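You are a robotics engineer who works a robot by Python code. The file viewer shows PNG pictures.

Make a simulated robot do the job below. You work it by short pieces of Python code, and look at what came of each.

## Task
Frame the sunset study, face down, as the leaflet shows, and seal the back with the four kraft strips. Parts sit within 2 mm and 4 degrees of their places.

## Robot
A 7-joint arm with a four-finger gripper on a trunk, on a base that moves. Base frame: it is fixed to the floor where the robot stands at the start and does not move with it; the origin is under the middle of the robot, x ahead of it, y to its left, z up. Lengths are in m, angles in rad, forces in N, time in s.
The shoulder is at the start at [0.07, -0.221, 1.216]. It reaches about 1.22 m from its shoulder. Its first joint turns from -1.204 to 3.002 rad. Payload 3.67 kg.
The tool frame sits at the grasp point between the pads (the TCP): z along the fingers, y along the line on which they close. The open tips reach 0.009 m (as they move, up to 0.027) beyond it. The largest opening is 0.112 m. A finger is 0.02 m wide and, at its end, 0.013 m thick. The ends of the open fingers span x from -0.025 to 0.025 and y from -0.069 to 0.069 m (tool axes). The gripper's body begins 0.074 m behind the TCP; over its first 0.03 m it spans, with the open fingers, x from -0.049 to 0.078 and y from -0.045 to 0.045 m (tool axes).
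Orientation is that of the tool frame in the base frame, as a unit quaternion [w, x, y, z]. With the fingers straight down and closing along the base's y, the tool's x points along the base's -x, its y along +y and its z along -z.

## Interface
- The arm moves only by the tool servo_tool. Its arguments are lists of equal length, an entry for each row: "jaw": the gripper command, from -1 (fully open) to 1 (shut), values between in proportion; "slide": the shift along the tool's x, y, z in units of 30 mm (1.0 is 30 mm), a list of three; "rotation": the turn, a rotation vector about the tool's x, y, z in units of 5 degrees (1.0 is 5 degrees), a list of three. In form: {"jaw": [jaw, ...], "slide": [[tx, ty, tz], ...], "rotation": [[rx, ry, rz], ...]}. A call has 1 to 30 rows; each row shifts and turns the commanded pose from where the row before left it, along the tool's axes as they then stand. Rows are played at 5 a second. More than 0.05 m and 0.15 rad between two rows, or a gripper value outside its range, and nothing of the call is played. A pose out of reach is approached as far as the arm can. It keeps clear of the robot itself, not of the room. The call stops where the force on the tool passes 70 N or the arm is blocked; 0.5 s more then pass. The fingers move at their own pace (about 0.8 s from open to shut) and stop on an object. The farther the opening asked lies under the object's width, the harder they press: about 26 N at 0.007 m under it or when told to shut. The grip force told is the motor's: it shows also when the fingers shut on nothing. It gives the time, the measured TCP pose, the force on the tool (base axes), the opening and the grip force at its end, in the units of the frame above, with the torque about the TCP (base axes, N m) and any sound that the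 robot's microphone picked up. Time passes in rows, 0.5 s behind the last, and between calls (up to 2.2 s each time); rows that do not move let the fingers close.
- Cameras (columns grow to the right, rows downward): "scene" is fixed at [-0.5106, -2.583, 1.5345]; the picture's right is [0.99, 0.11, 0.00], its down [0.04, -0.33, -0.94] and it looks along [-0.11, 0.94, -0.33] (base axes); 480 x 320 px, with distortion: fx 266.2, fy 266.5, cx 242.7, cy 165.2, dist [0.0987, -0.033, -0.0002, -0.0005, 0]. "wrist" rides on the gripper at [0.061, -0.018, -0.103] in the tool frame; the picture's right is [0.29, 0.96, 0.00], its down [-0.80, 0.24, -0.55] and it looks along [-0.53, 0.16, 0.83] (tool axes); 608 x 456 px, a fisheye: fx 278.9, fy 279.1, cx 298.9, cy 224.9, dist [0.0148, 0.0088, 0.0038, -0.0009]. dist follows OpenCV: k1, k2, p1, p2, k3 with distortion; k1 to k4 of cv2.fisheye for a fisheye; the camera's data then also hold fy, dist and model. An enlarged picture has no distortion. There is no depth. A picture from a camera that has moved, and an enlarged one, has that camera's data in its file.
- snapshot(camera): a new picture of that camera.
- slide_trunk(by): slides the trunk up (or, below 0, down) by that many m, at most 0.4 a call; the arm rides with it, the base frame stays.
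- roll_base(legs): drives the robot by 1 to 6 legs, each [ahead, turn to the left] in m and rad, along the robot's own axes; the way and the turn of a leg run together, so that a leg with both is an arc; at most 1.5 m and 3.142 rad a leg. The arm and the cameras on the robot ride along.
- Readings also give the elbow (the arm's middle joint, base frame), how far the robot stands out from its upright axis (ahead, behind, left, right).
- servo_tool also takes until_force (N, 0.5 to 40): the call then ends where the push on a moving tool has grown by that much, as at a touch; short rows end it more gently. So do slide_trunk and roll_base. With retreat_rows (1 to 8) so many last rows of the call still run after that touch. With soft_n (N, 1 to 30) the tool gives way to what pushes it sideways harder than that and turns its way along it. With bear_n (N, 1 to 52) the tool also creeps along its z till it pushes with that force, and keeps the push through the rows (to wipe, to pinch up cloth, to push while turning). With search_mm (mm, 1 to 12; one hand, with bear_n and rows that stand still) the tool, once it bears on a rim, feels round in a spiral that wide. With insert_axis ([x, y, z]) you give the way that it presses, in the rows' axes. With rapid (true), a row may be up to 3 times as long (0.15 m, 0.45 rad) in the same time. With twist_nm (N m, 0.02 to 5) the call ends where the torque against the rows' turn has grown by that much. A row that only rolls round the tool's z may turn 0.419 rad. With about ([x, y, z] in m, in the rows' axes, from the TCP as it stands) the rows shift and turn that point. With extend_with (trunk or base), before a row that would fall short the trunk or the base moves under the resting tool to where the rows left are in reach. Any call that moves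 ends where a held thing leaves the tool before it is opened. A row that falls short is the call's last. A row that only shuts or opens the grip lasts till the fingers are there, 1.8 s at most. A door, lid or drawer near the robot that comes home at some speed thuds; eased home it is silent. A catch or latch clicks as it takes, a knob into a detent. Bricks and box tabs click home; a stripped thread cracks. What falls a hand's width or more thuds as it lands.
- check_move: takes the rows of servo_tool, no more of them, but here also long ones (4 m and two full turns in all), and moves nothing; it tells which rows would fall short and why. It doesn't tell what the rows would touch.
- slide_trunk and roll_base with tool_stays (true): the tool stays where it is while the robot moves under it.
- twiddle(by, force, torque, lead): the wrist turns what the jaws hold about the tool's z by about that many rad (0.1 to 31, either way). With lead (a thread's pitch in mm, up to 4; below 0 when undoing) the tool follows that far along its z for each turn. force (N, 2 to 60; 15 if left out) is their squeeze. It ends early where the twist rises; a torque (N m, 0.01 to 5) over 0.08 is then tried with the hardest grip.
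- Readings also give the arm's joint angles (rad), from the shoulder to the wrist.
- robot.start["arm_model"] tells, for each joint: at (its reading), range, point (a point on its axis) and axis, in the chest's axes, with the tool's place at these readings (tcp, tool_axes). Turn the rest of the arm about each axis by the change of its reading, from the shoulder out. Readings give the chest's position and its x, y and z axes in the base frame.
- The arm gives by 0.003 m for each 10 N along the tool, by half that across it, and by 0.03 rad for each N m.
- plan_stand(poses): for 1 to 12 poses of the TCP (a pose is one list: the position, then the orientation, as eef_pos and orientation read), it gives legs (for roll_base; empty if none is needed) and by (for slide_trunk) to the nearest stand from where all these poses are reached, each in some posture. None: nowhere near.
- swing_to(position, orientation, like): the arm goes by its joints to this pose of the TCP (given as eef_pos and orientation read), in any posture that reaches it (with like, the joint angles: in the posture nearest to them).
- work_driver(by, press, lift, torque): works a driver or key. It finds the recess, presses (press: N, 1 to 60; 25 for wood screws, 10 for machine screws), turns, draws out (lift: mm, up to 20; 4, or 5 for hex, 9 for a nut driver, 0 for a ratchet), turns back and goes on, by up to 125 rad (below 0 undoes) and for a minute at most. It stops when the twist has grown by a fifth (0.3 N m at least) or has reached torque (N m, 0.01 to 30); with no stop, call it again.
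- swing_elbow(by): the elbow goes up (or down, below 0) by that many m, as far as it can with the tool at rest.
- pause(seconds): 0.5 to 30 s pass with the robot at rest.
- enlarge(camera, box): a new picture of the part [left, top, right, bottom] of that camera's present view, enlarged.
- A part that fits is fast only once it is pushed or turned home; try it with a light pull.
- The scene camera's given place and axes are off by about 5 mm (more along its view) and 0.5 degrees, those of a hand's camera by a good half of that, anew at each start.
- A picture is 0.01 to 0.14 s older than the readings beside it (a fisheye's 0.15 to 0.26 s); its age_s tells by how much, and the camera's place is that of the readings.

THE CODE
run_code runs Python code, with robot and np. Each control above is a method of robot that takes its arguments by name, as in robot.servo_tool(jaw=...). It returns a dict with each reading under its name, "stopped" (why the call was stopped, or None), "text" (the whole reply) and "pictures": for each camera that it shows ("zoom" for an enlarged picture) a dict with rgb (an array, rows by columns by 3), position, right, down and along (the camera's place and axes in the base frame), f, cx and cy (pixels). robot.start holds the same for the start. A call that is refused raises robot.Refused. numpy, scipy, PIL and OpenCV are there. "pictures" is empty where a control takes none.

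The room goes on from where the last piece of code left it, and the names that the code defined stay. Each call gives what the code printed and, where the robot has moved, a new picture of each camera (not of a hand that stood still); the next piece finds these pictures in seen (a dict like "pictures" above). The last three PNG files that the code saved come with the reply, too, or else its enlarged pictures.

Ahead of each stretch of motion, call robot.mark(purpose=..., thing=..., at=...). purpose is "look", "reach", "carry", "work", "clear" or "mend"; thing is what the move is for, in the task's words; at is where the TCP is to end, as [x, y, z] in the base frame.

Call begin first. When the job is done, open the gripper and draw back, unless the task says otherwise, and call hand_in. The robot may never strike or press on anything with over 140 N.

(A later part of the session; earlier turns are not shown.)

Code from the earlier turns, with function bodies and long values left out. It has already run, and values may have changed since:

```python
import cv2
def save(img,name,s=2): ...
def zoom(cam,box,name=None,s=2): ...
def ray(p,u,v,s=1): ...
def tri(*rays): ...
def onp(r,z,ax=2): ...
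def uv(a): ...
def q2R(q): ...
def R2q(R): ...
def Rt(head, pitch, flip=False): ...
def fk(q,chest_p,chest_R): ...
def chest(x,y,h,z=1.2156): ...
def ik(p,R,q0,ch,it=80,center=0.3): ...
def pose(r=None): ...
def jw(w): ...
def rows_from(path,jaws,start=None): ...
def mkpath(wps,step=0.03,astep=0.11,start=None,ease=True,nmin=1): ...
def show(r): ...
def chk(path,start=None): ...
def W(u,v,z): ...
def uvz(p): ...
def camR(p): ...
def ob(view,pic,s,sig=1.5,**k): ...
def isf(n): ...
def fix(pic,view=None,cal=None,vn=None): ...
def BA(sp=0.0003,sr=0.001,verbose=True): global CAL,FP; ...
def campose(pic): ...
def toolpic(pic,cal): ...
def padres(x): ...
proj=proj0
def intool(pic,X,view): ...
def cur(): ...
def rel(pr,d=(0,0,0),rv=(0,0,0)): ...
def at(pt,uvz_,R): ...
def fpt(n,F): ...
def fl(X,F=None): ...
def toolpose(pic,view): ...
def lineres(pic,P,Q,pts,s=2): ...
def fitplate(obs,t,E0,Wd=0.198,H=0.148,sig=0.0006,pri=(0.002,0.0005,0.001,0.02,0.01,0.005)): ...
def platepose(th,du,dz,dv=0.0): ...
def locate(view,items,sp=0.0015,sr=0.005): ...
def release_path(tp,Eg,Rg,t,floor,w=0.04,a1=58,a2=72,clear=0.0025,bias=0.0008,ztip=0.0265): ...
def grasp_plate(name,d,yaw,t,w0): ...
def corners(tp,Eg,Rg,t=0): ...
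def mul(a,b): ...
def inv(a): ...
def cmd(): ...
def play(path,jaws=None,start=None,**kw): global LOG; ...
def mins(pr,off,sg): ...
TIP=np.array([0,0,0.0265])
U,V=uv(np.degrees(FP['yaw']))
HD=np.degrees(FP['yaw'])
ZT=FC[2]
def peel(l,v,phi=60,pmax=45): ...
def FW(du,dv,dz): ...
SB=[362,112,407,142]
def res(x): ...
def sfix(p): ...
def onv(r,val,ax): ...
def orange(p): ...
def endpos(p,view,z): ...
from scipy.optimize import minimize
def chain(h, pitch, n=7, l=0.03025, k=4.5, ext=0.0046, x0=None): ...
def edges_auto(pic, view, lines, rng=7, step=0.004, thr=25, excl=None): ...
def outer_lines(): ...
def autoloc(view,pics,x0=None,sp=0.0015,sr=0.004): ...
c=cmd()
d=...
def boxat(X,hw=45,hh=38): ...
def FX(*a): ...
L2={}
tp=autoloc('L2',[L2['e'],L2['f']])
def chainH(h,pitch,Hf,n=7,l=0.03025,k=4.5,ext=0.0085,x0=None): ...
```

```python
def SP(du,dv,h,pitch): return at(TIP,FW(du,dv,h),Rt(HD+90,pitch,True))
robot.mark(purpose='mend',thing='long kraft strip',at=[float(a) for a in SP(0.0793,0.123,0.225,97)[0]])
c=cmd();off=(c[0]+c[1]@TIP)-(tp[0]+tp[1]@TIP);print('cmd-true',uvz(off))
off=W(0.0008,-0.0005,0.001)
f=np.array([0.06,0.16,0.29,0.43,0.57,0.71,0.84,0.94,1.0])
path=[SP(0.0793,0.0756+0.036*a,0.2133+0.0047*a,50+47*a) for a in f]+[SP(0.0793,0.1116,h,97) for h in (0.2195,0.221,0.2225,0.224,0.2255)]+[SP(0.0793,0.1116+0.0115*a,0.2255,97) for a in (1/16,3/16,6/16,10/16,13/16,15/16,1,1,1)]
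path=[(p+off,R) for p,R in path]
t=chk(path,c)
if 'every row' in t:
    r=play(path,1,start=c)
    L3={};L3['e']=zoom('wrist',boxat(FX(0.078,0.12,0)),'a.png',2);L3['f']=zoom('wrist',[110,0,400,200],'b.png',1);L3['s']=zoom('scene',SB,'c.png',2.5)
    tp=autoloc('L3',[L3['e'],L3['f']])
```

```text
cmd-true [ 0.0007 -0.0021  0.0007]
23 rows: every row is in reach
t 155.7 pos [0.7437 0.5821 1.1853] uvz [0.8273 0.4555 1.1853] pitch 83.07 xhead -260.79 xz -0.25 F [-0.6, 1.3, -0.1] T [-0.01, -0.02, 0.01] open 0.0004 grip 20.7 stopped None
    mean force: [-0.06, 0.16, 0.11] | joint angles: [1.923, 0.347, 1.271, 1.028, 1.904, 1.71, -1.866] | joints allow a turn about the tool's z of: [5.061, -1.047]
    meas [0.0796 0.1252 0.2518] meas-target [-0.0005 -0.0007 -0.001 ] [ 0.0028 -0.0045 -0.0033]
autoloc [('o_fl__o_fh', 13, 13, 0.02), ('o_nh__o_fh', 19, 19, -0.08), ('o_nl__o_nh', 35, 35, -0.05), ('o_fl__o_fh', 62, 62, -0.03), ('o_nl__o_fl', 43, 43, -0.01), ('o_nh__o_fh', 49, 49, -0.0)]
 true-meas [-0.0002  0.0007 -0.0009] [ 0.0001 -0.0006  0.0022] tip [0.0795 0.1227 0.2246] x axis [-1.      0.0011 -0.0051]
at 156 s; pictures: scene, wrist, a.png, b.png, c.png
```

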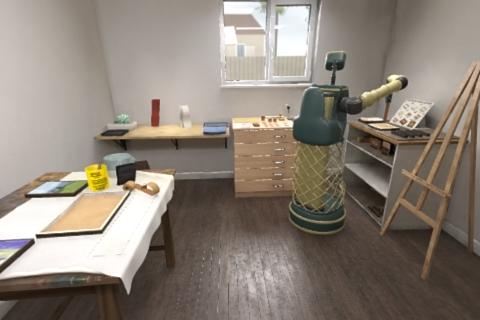

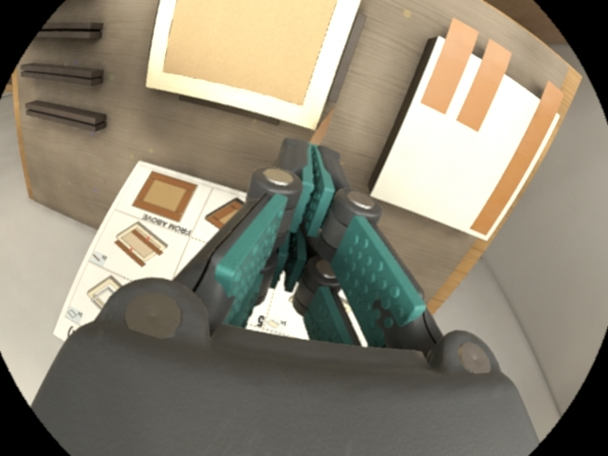

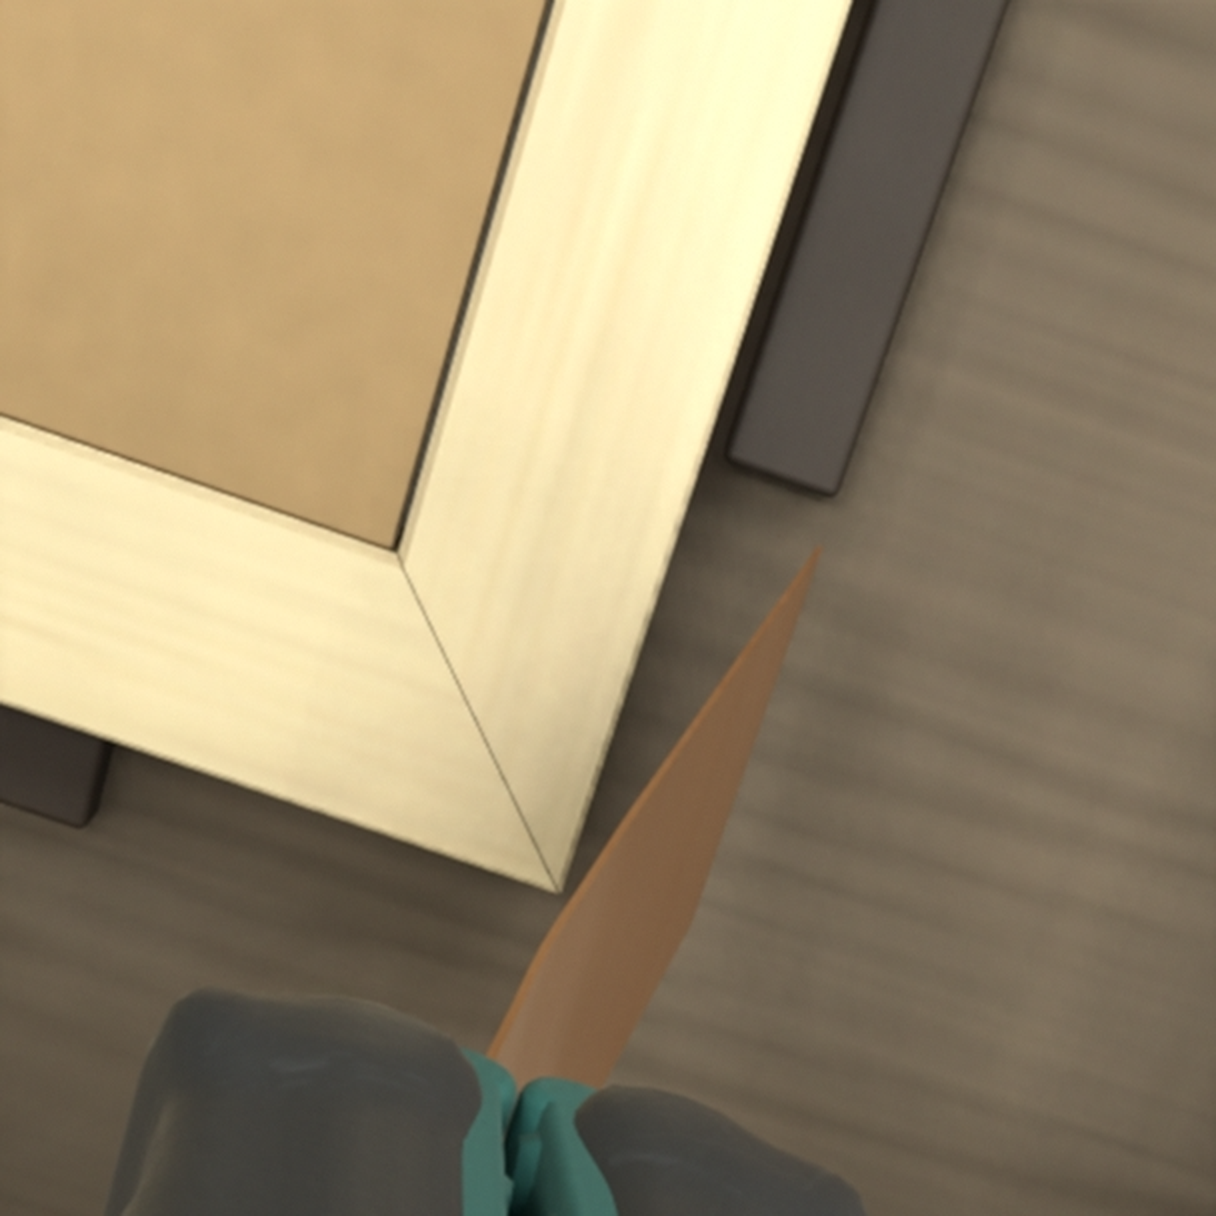

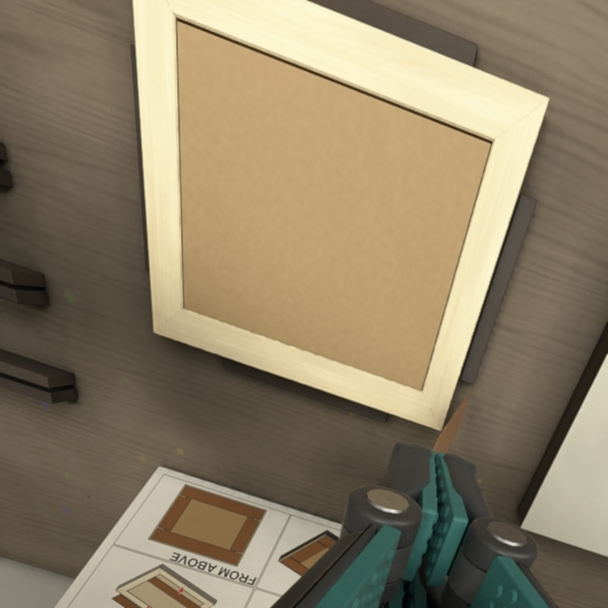

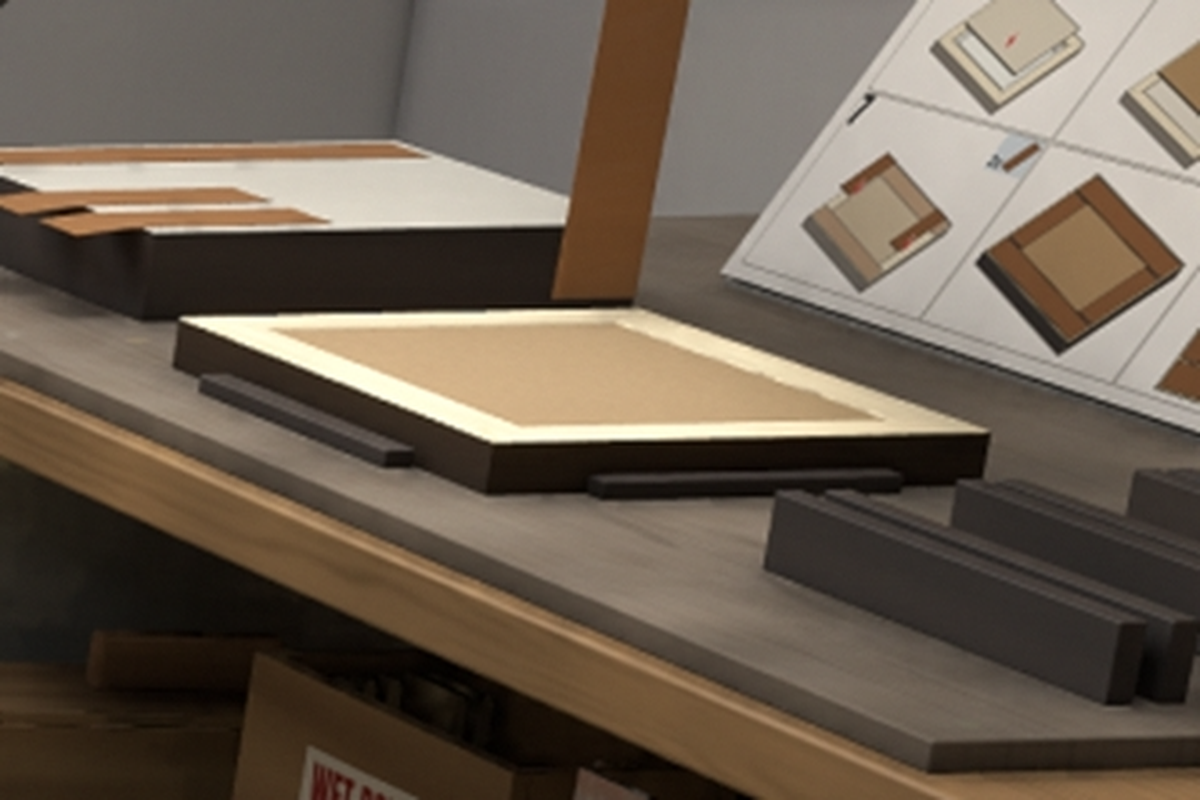

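```python
bx=boxat(FX(0.078,0.12,0))
def endpos(p,view,z):
    m=cv2.morphologyEx(orange(p),cv2.MORPH_OPEN,np.ones((2,2)));n,lab,st,_=cv2.connectedComponentsWithStats(m);k=1+np.argmax(st[1:,4]);ys,xs=np.nonzero(lab==k);k=np.argmin(ys);return fl(onp(ray(fix(p,view),xs[k],ys[k]),ZT+z))
for dt in (22,0.6):
    r=robot.pause(seconds=dt)
    p=zoom('wrist',bx);print(r['t'],endpos(p,'L3',0.005))
L3={};L3['e']=zoom('wrist',bx,'a.png',2);L3['f']=zoom('wrist',[110,0,400,200]);L3['s']=zoom('scene',SB,'c.png',2.5)
tp=autoloc('L3',[L3['e'],L3['f']])
```

```text
177.7 [0.0907 0.1202 0.005 ]
178.3 [0.0923 0.1202 0.005 ]
autoloc [('o_fl__o_fh', 13, 13, 0.01), ('o_nh__o_fh', 19, 19, -0.08), ('o_nl__o_nh', 35, 35, -0.04), ('o_fl__o_fh', 62, 62, -0.03), ('o_nl__o_fl', 43, 43, 0.0), ('o_nh__o_fh', 49, 49, 0.01)]
 true-meas [-0.0001  0.0006 -0.0009] [ 0.0002 -0.0006  0.0022] tip [0.0796 0.1226 0.2246] x axis [-1.      0.0011 -0.0051]
at 178 s; pictures: scene, wrist, a.png, c.png
```

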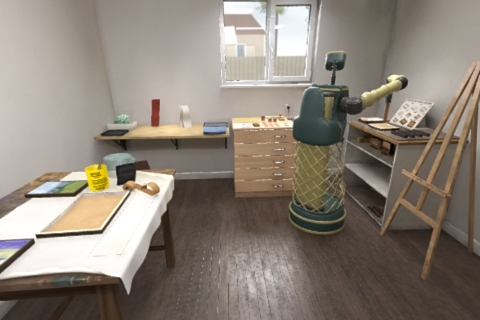

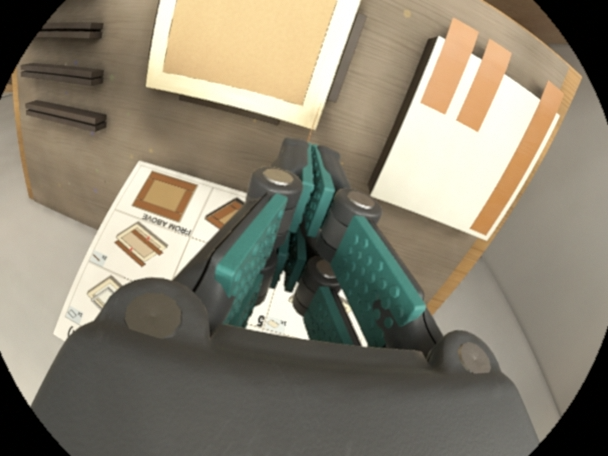

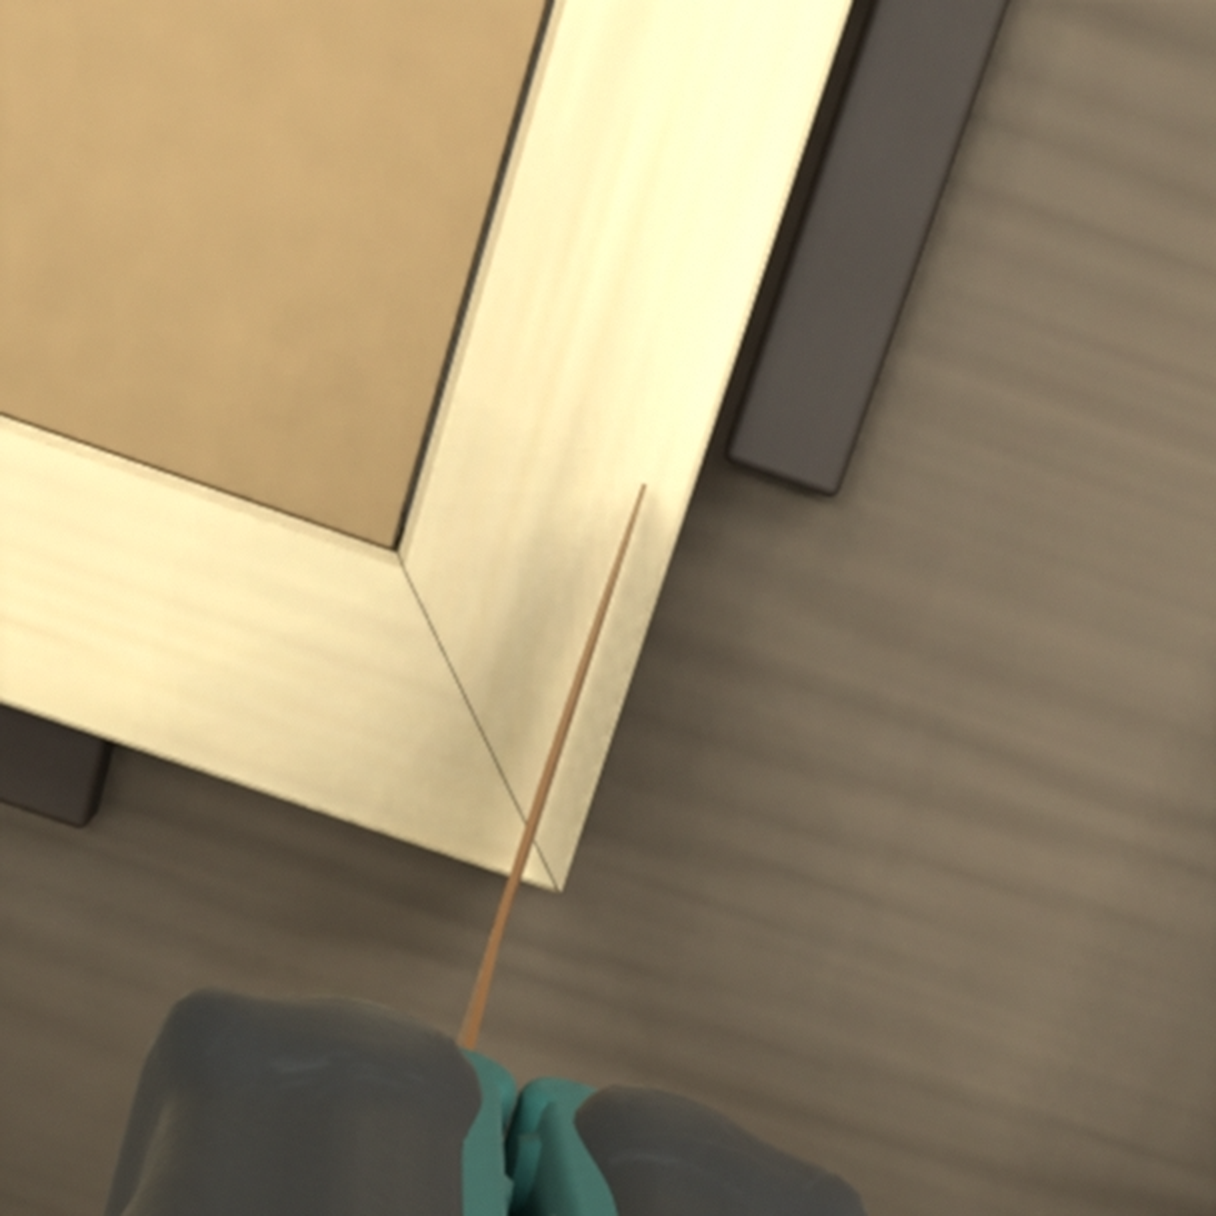

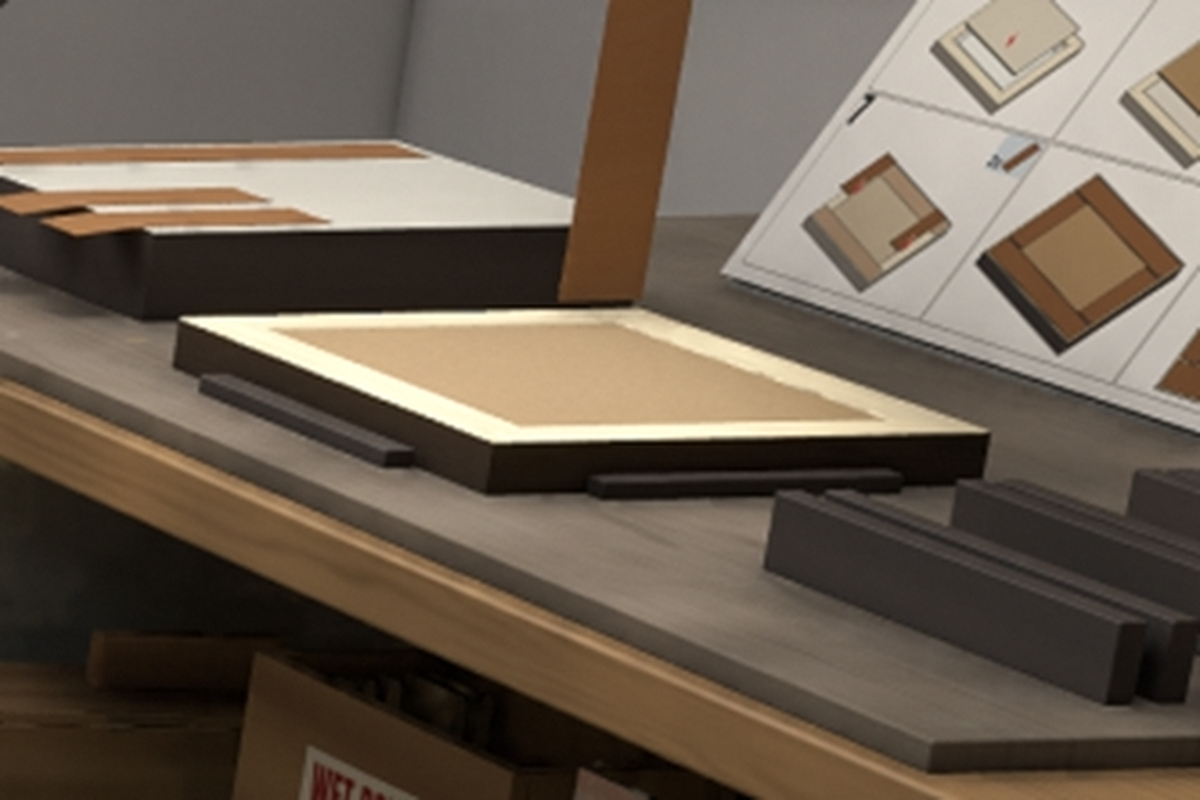

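```python
X,e=tri(ray(fix(L3['e'],'L3'),645,484,2),ray(sfix(L3['s']),558,301,2.5));e0=fl(onp(ray(fix(L3['e'],'L3'),645,484,2),X[2]));print(fl(X),e,e0)
du,dv=0.060-e0[0],0.1212-e0[1];print(du,dv);assert abs(du)<0.003 and abs(dv)<0.002
robot.mark(purpose='carry',thing='long kraft strip',at=[float(a) for a in SP(0.078,-0.098,0.01,50)[0]])
c=cmd()
d=[(du*f,dv*f,-0.002*f) for f in (0.25,0.5,0.75,1)]+[(du,dv,z) for z in (-0.0035,-0.005,-0.0065,-0.008)]+[(du,dv-0.003,-0.0095),(du,dv-0.008,-0.011),(du,dv-0.014,-0.013),(du,dv-0.014,-0.013)]
r=play([(c[0]+W(*x),c[1]) for x in d],1,start=c)
L3={};L3['e']=zoom('wrist',boxat(FX(0.078,0.12,0)),'a.png',2);L3['f']=zoom('wrist',[110,0,400,200]);L3['s']=zoom('scene',SB,'c.png',2.5)
tp=autoloc('L3',[L3['e'],L3['f']])
```

```text
[0.0614 0.1206 0.0044] [0.0, 0.0] [0.0614 0.1206 0.0044]
-0.0014254396345360562 0.0005614590649467982
t 180.9 pos [0.7445 0.568  1.1721] uvz [0.8258 0.4415 1.1721] pitch 83.07 xhead -260.79 xz -0.25 F [-0.3, 0.2, 0.3] T [0.03, 0.0, -0.02] open 0.0004 grip 20.4 stopped None
    joint angles: [1.92, 0.382, 1.265, 1.087, 1.897, 1.691, -1.845] | joints allow a turn about the tool's z of: [5.236, -1.047]
    meas [0.0786 0.1123 0.2375] meas-target [ 0.0001  0.0001 -0.002 ] [ 0.0014 -0.0048 -0.0031]
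autoloc [('o_fl__o_fh', 6, 6, 0.07), ('o_nh__o_fh', 18, 18, -0.14), ('o_nl__o_nh', 32, 32, 0.04), ('o_fl__o_fh', 56, 56, -0.03), ('o_nl__o_fl', 42, 42, -0.0), ('o_nh__o_fh', 49, 49, 0.02)]
 true-meas [-0.0001  0.003   0.0008] [ 0.0012 -0.0009  0.0015] tip [0.0786 0.1121 0.212 ] x axis [-1.      0.0021 -0.0063]
at 181 s; pictures: scene, wrist, a.png, c.png
```

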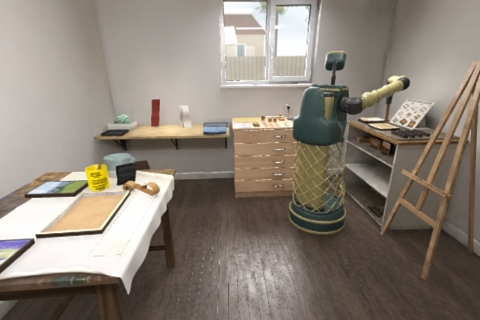

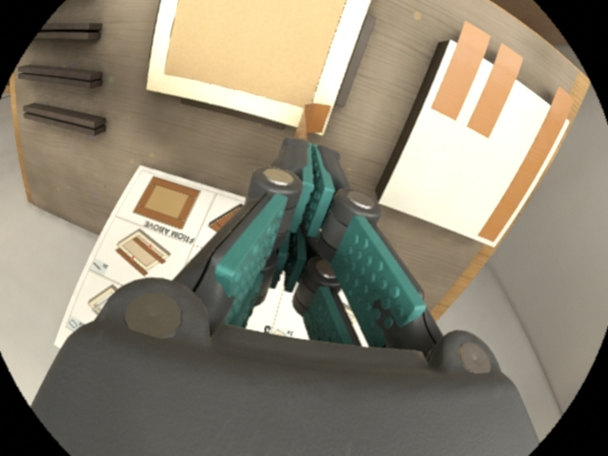

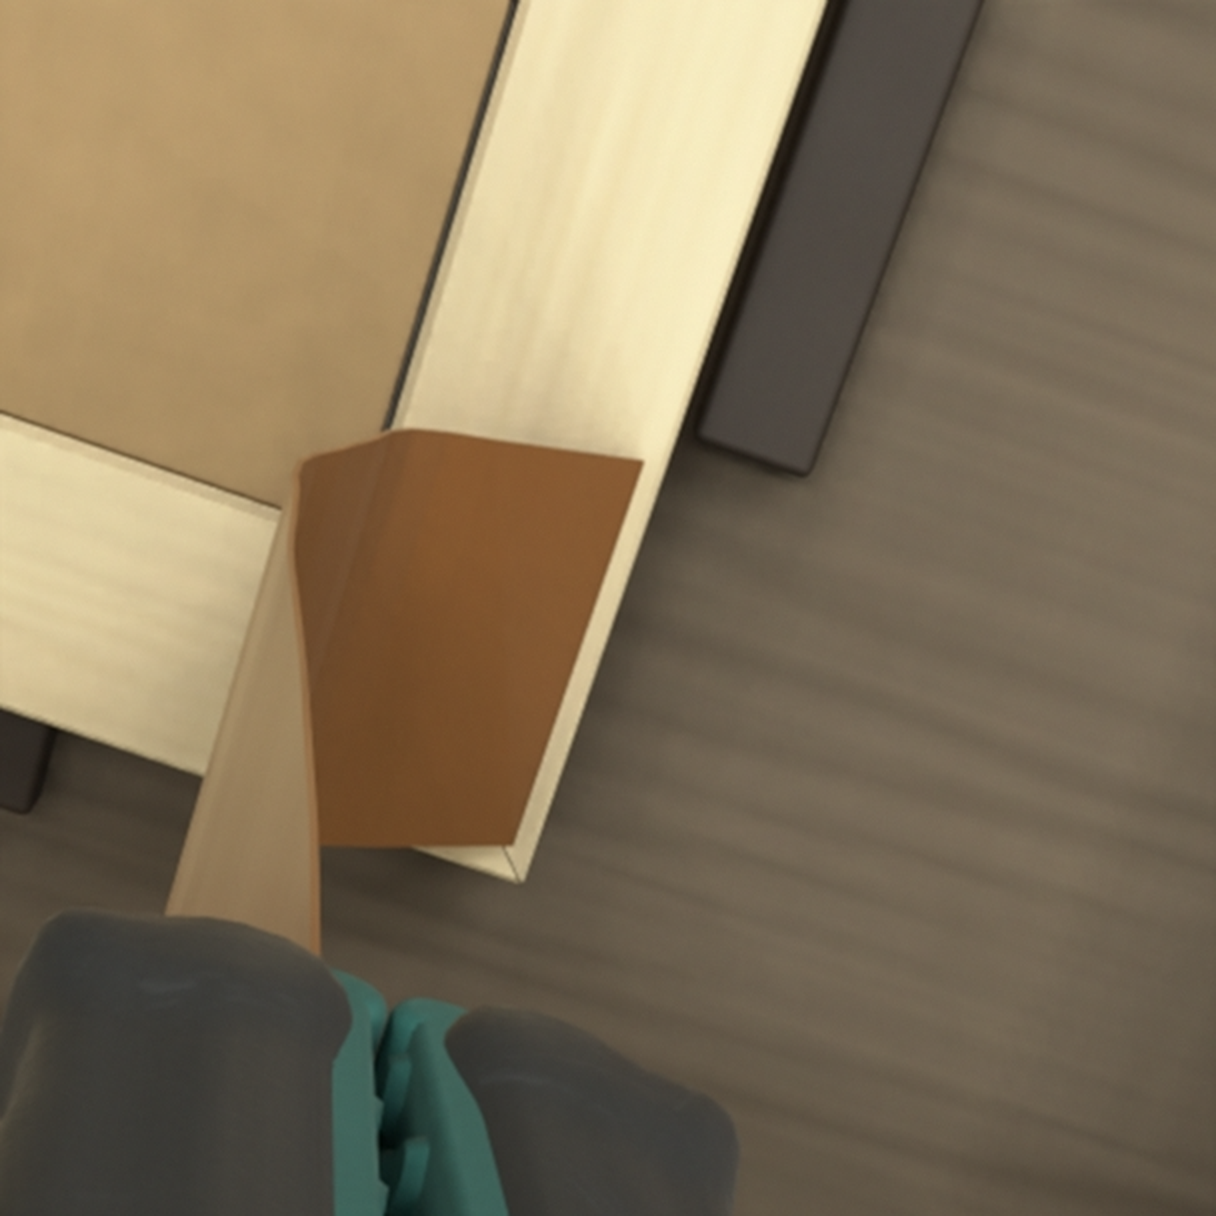

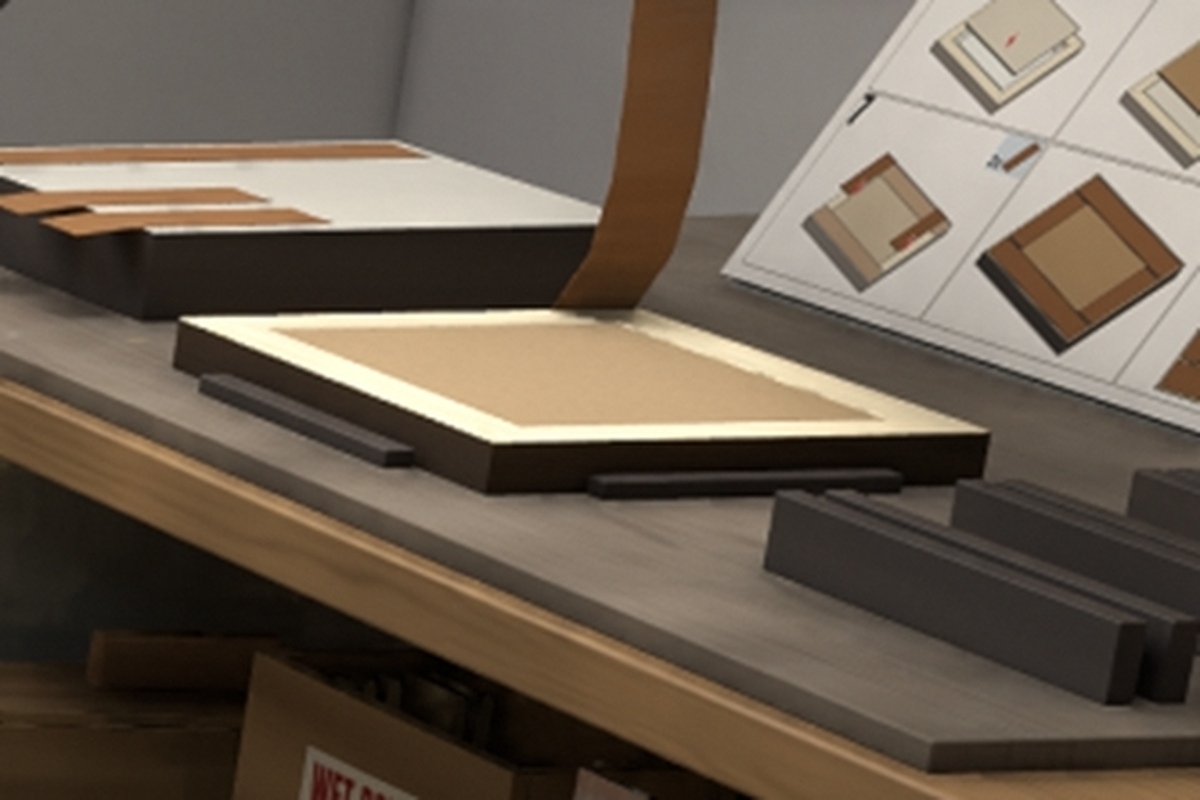

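```python
print([fl(onp(ray(fix(L3['e'],'L3'),a,b,2),ZT+0.0005)) for a,b in ((645,461),(512,846))])
def laypath(keys,uc,vend,SPf,n=7,l=0.03025,ext=0.0085,k=4.5):
    out=[];a=None
    for h,pit,Hf in keys:
        a,sp,N=chainH(h,pit,Hf,n=n,l=l,ext=ext,k=k,x0=a);out.append(SPf(uc,vend-sp,h,pit));print('  h %.4f pitch %.0f span %.4f last %.0f'%(h,pit,sp,np.degrees(a[-1])))
    return out
keys=[(0.2095,95,-0.33),(0.206,92,-0.28),(0.2015,88,-0.22),(0.196,84,-0.17),(0.190,80,-0.12),(0.184,76,-0.08),(0.179,73,-0.03),(0.177,72,0)]
path=laypath(keys,0.0786,0.1222,SP);path+=path[-1:]*2
r=play(path,1,start=tp)
L4={};L4['e']=zoom('wrist',boxat(FX(0.078,0.10,0)),'a.png',2);L4['f']=zoom('wrist',[110,0,400,200],'b.png',1);L4['s']=zoom('scene',SB,'c.png',2.5)
tp=autoloc('L4',[L4['e'],L4['f']])
```

```text
[array([0.0607, 0.1231, 0.0005]), array([0.0966, 0.1229, 0.0005])]
  h 0.2095 pitch 95 span 0.0336 last 51
  h 0.2060 pitch 92 span 0.0448 last 46
  h 0.2015 pitch 88 span 0.0566 last 40
  h 0.1960 pitch 84 span 0.0678 last 34
  h 0.1900 pitch 80 span 0.0781 last 28
  h 0.1840 pitch 76 span 0.0870 last 23
  h 0.1790 pitch 73 span 0.0941 last 19
  h 0.1770 pitch 72 span 0.0969 last 17
t 183.0 pos [0.7584 0.4714 1.1371] uvz [0.8241 0.3439 1.1371] pitch 72.56 xhead -260.81 xz 0.10 F [0.4, -0.5, 0.5] T [0.0, 0.02, -0.02] open 0.0004 grip 20.2 stopped None
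    mean force: [0.02, 0.04, -0.46] | joint angles: [1.888, 0.787, 1.353, 1.538, 1.857, 1.29, -1.778] | joints allow a turn about the tool's z of: [5.236, -1.222]
    meas [0.0775 0.0141 0.2046] meas-target [-0.0011 -0.003   0.0024] [-0.009   0.0018 -0.0029]
autoloc [('o_fl__o_fh', 11, 11, -0.05), ('o_nh__o_fh', 19, 19, 0.02), ('o_nl__o_nh', 20, 20, -0.02), ('o_fl__o_fh', 56, 55, 0.04), ('o_nl__o_fl', 32, 32, 0.01), ('o_nh__o_fh', 49, 49, -0.01)]
 true-meas [-0.      0.0006 -0.0014] [ 0.0012 -0.0025  0.0005] tip [0.0775 0.0226 0.178 ] x axis [-1.      0.0024 -0.0008]
at 183 s; pictures: scene, wrist, a.png, b.png, c.png
```

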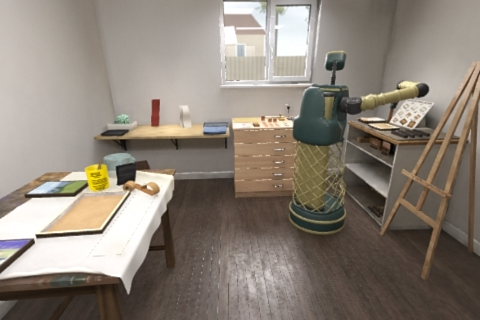

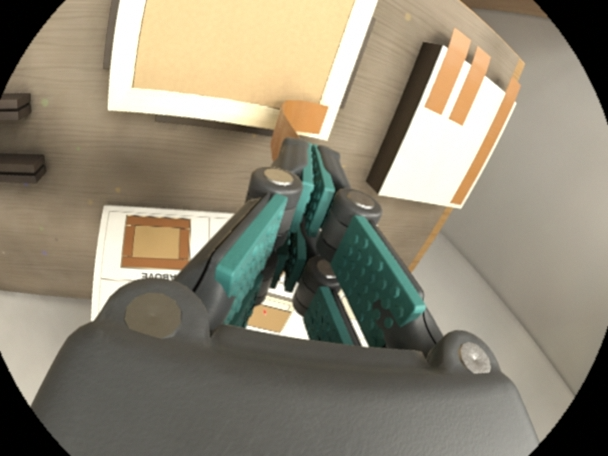

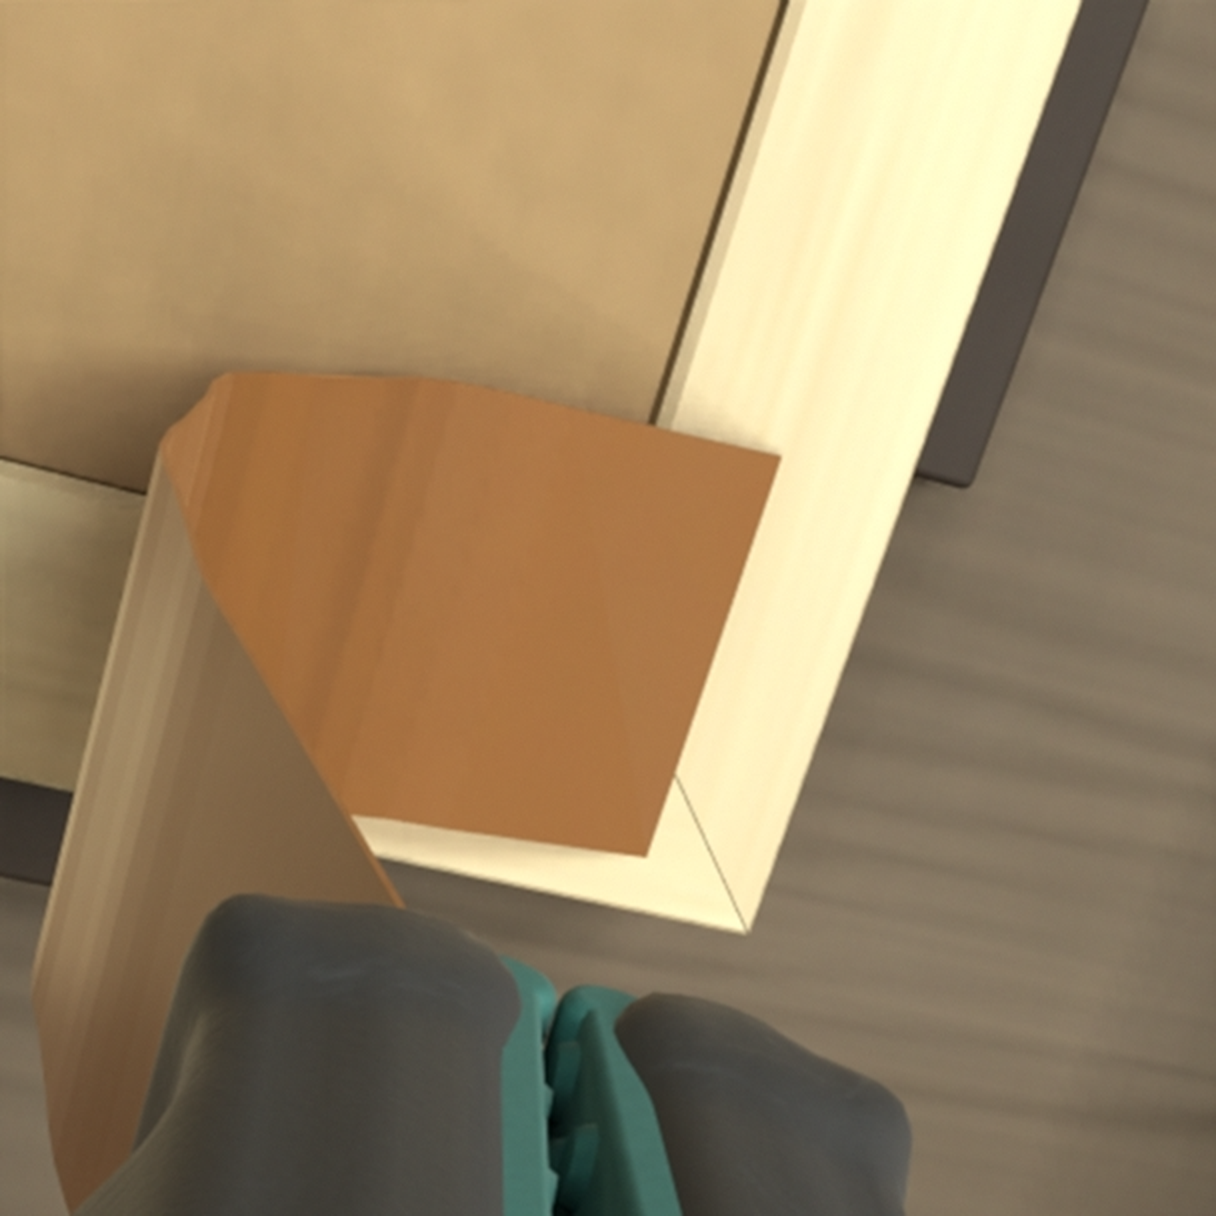

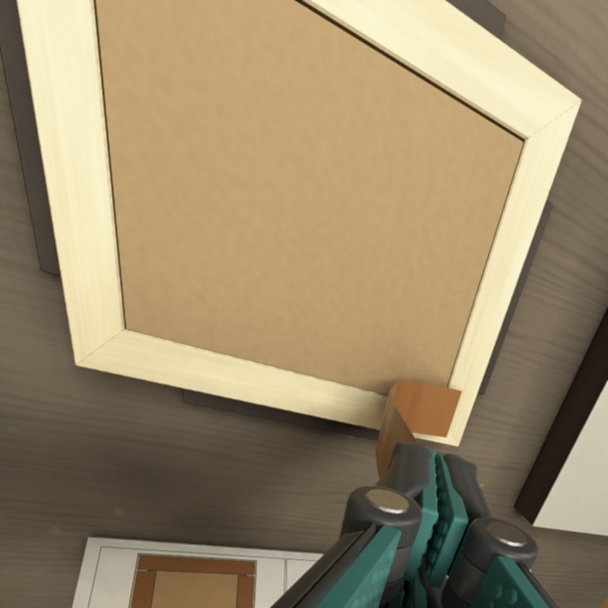

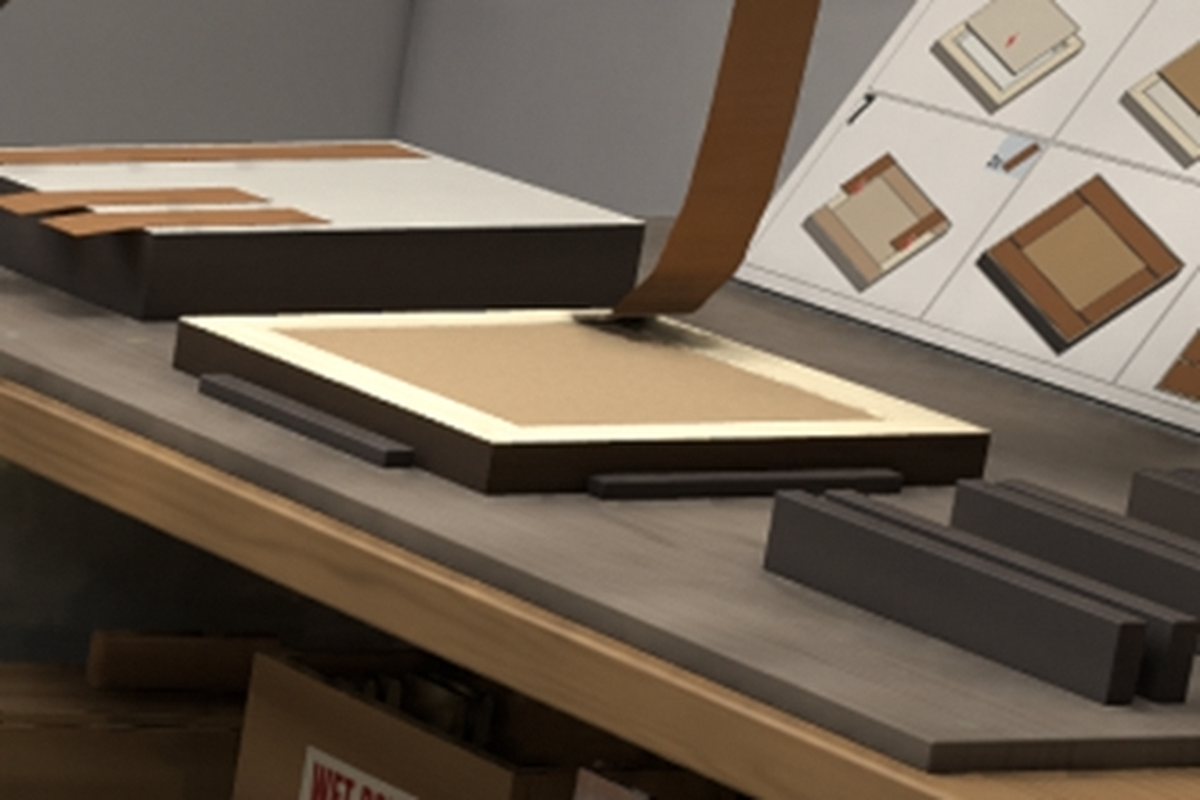

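```python
pe=fix(L4['e'],'L4')
print([fl(onp(ray(pe,a,b,2),ZT+0.0005)) for a,b in ((782,457),(647,857))])
e0=onp(ray(pe,782,457,2),ZT+0.0005)
J=[fl(onv(ray(pe,a,b,2),e0@U,U)) for a,b in ((782,457),(445,379),(224,372),(160,446))];print(J,[np.linalg.norm(J[i+1]-J[i]) for i in range(3)])
J=[fl(onv(ray(sfix(L4['s']),a,b,2.5),e0@U,U)) for a,b in ((612,311),(657,269),(692,199),(712,130),(725,60),(735,0))];print(J)
for k in (2.5,3,3.5):
    a,sp,N=chainH(0.25,50,0,k=k);print('k',k,'hang',sp)
    for Hf in (0,0.2,0.4):
        a,sp,N=chainH(0.178,72.5,Hf,k=k);print('   now H',Hf,round(sp,4),round(Hf/N,2),np.degrees(a).round(0))
for h in (0.178,0.19):
    for Hf in (-0.9,-0.7,-0.5,-0.3,0):
        a,sp,N=chainH(h,72.5,Hf,k=3);print(h,'   H %.2f span %.4f H/N %.2f last %.0f'%(Hf,sp,Hf/N,np.degrees(a[-1])))
```

```text
[array([0.0588, 0.1117, 0.0005]), array([0.0946, 0.1116, 0.0005])]
[array([0.0588, 0.1117, 0.0005]), array([0.0588, 0.0765, 0.0087]), array([0.0588, 0.0506, 0.0329]), array([0.0588, 0.0371, 0.0661])] [np.float64(0.03614918120389259), np.float64(0.035469863354704194), np.float64(0.03573424714486843)]
[array([0.0588, 0.0756, 0.009 ]), array([0.0588, 0.0486, 0.0317]), array([0.0588, 0.0325, 0.0635]), array([0.0588, 0.0269, 0.0926]), array([0.0588, 0.0262, 0.121 ]), array([0.0588, 0.0264, 0.1451])]
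k 2.5 hang 0.012142991064902575
   now H 0 0.0842 0.0 [85. 87. 85. 78. 62. 35. 11.]
   now H 0.2 0.0905 0.14 [83. 85. 82. 75. 59. 36. 13.]
   now H 0.4 0.0958 0.31 [82. 82. 79. 72. 57. 36. 16.]
k 3 hang 0.013296362541065455
   now H 0 0.0877 0.0 [84. 86. 84. 76. 59. 35. 13.]
   now H 0.2 0.0934 0.13 [83. 84. 81. 73. 58. 35. 15.]
   now H 0.4 0.0982 0.29 [81. 82. 78. 70. 56. 36. 18.]
k 3.5 hang 0.01441889882846318
   now H 0 0.0908 0.0 [83. 85. 83. 74. 58. 35. 15.]
   now H 0.2 0.096 0.13 [82. 83. 80. 71. 56. 35. 17.]
   now H 0.4 0.1003 0.28 [80. 81. 77. 69. 55. 36. 19.]
0.178    H -0.90 span 0.0457 H/N -0.38 last 4
0.178    H -0.70 span 0.0583 H/N -0.32 last 5
0.178    H -0.50 span 0.0686 H/N -0.24 last 7
0.178    H -0.30 span 0.0772 H/N -0.16 last 9
0.178    H 0.00 span 0.0877 H/N 0.00 last 13
0.19    H -0.90 span 0.0291 H/N -0.34 last 18
0.19    H -0.70 span 0.0459 H/N -0.30 last 19
0.19    H -0.50 span 0.0576 H/N -0.24 last 20
0.19    H -0.30 span 0.0668 H/N -0.16 last 22
0.19    H 0.00 span 0.0772 H/N 0.00 last 26
at 183 s; pictures: none, as the robot has not moved
```

```python
for k in (1.6,1.9,2.2,2.5):
    a,sp,N=chainH(0.25,50,0,k=k,n=6,l=0.03533);print('k',k,'hang',sp,end=' ')
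    a,sp,N=chainH(0.178,72.5,0,k=k,n=6,l=0.03533);print('   now',round(sp,4),np.degrees(a).round(0))
c=cmd()
d=[(0.0013*f,0.012*f,0) for f in (0.1,0.3,0.5,0.7,0.9,1,1,1,1)]
r=play([(c[0]+W(*x),c[1]) for x in d],1,start=c)
L4={};L4['e']=zoom('wrist',boxat(FX(0.078,0.10,0)),'a.png',2);L4['f']=zoom('wrist',[110,0,400,200])
tp=autoloc('L4',[L4['e'],L4['f']])
```

```text
k 1.6 hang 0.01165198646557893    now 0.0842 [86. 87. 83. 70. 43. 12.]
k 1.9 hang 0.012688729724437492    now 0.0876 [85. 86. 81. 68. 41. 14.]
k 2.2 hang 0.01370427425055376    now 0.0905 [84. 85. 80. 66. 41. 16.]
k 2.5 hang 0.014701708033204943    now 0.0931 [84. 84. 79. 64. 40. 17.]
t 184.9 pos [0.7599 0.4839 1.1367] uvz [0.8276 0.356  1.1367] pitch 72.56 xhead -260.81 xz 0.10 F [0.2, 0.4, -0.6] T [0.0, 0.01, -0.03] open 0.0004 grip 20.4 stopped None
    mean force: [0.07, -0.16, 0.09] | joint angles: [1.883, 0.763, 1.353, 1.511, 1.859, 1.288, -1.78] | joints allow a turn about the tool's z of: [5.236, -1.222]
    meas [0.0798 0.0269 0.205 ] meas-target [0.0001 0.001  0.0012] [-0.0058 -0.0034 -0.0013]
autoloc [('o_fl__o_fh', 9, 9, 0.0), ('o_nh__o_fh', 19, 19, -0.07), ('o_nl__o_nh', 16, 16, -0.04), ('o_fl__o_fh', 54, 53, 0.04), ('o_nl__o_fl', 21, 21, 0.04), ('o_nh__o_fh', 49, 49, 0.03)]
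 true-meas [-0.0005  0.0001 -0.002 ] [-0.0001 -0.001  -0.001 ] tip [0.0793 0.035  0.1777] x axis [-1.      0.0016  0.0003]
at 185 s; pictures: scene, wrist, a.png
```

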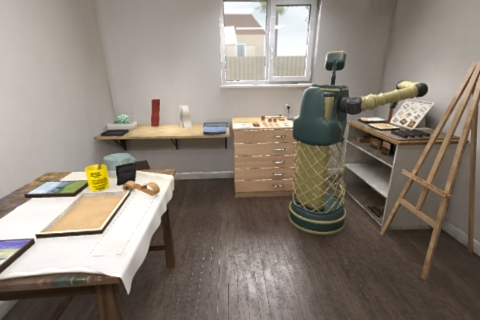

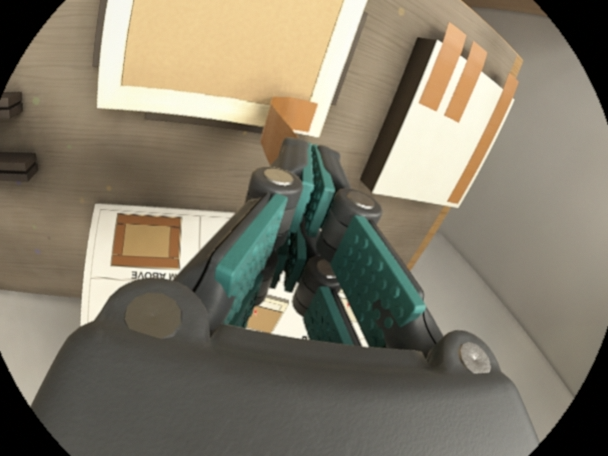

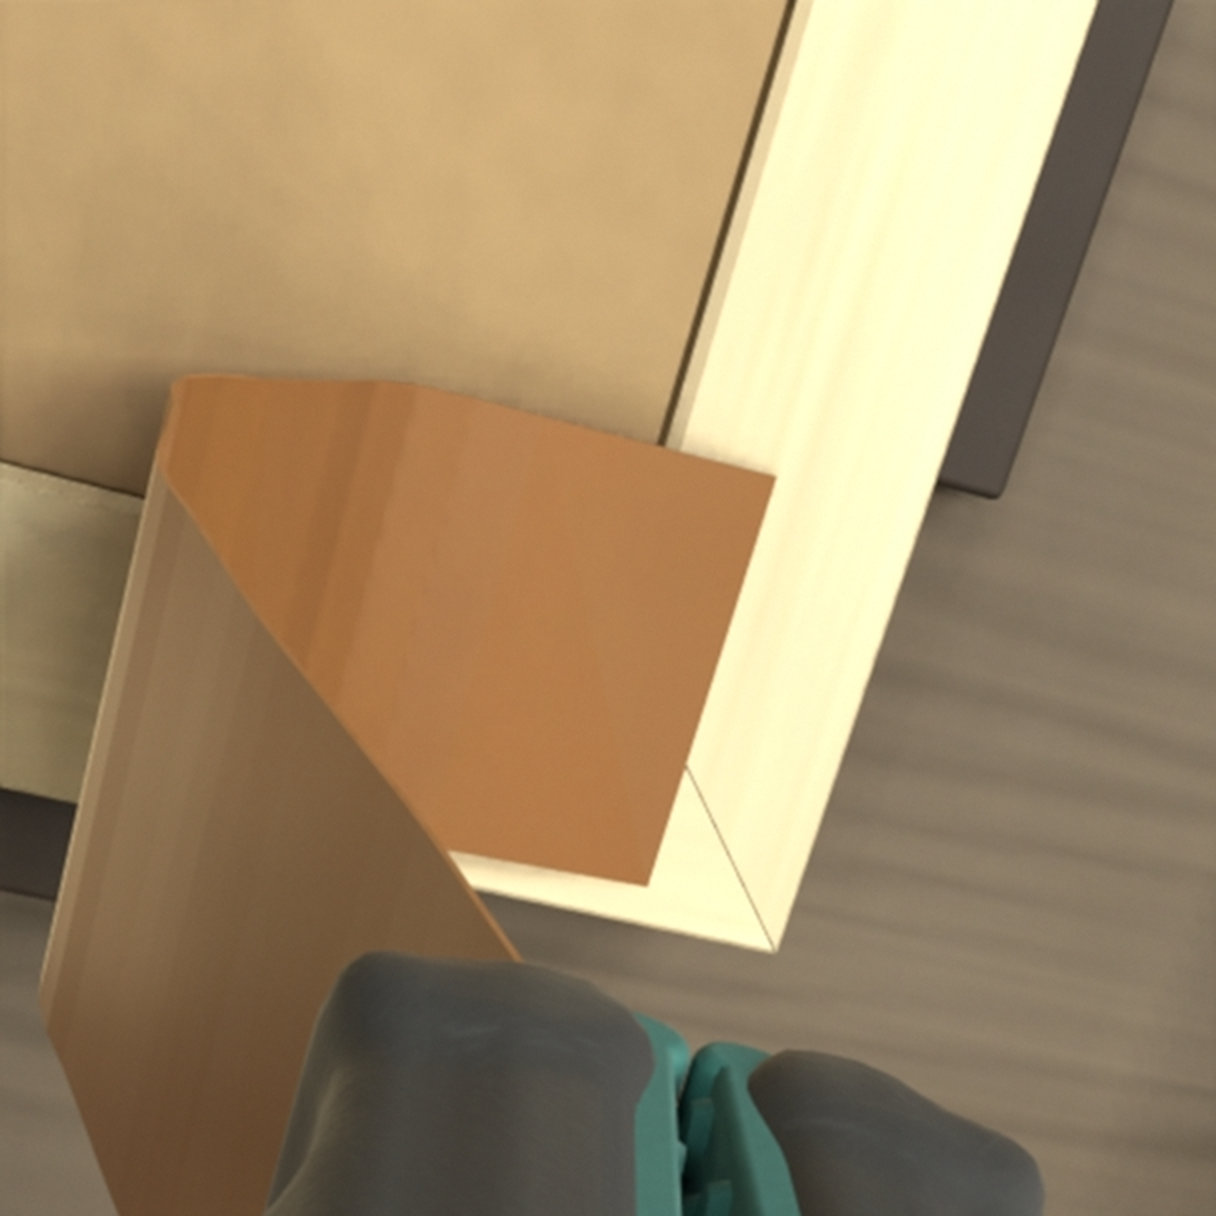

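```python
def endcorner(p,view,z=0.0005):
    m=cv2.morphologyEx(orange(p),cv2.MORPH_OPEN,np.ones((2,2)));n,lab,st,_=cv2.connectedComponentsWithStats(m);k=1+np.argmax(st[1:,4]);ys,xs=np.nonzero(lab==k);k=np.argmax(xs-0.3*ys);return fl(onp(ray(fix(p,view),xs[k]+0.5,ys[k]),ZT+z))
print(endcorner(L4['e'],'L4'))
bx=boxat(FX(0.078,0.10,0))
for dt in (0.5,0.6,0.7,2):
    r=robot.pause(seconds=dt)
    p=zoom('wrist',bx);print(r['t'],endcorner(p,'L4'))
save(p['rgb'],'a.png',1)
```

```text
[0.0606 0.11   0.0005]
185.4 [0.0606 0.11   0.0005]
186.0 [0.0605 0.11   0.0005]
186.7 [0.0604 0.1097 0.0005]
188.7 [0.0604 0.1093 0.0005]
at 189 s; pictures: scene, wrist, a.png
```

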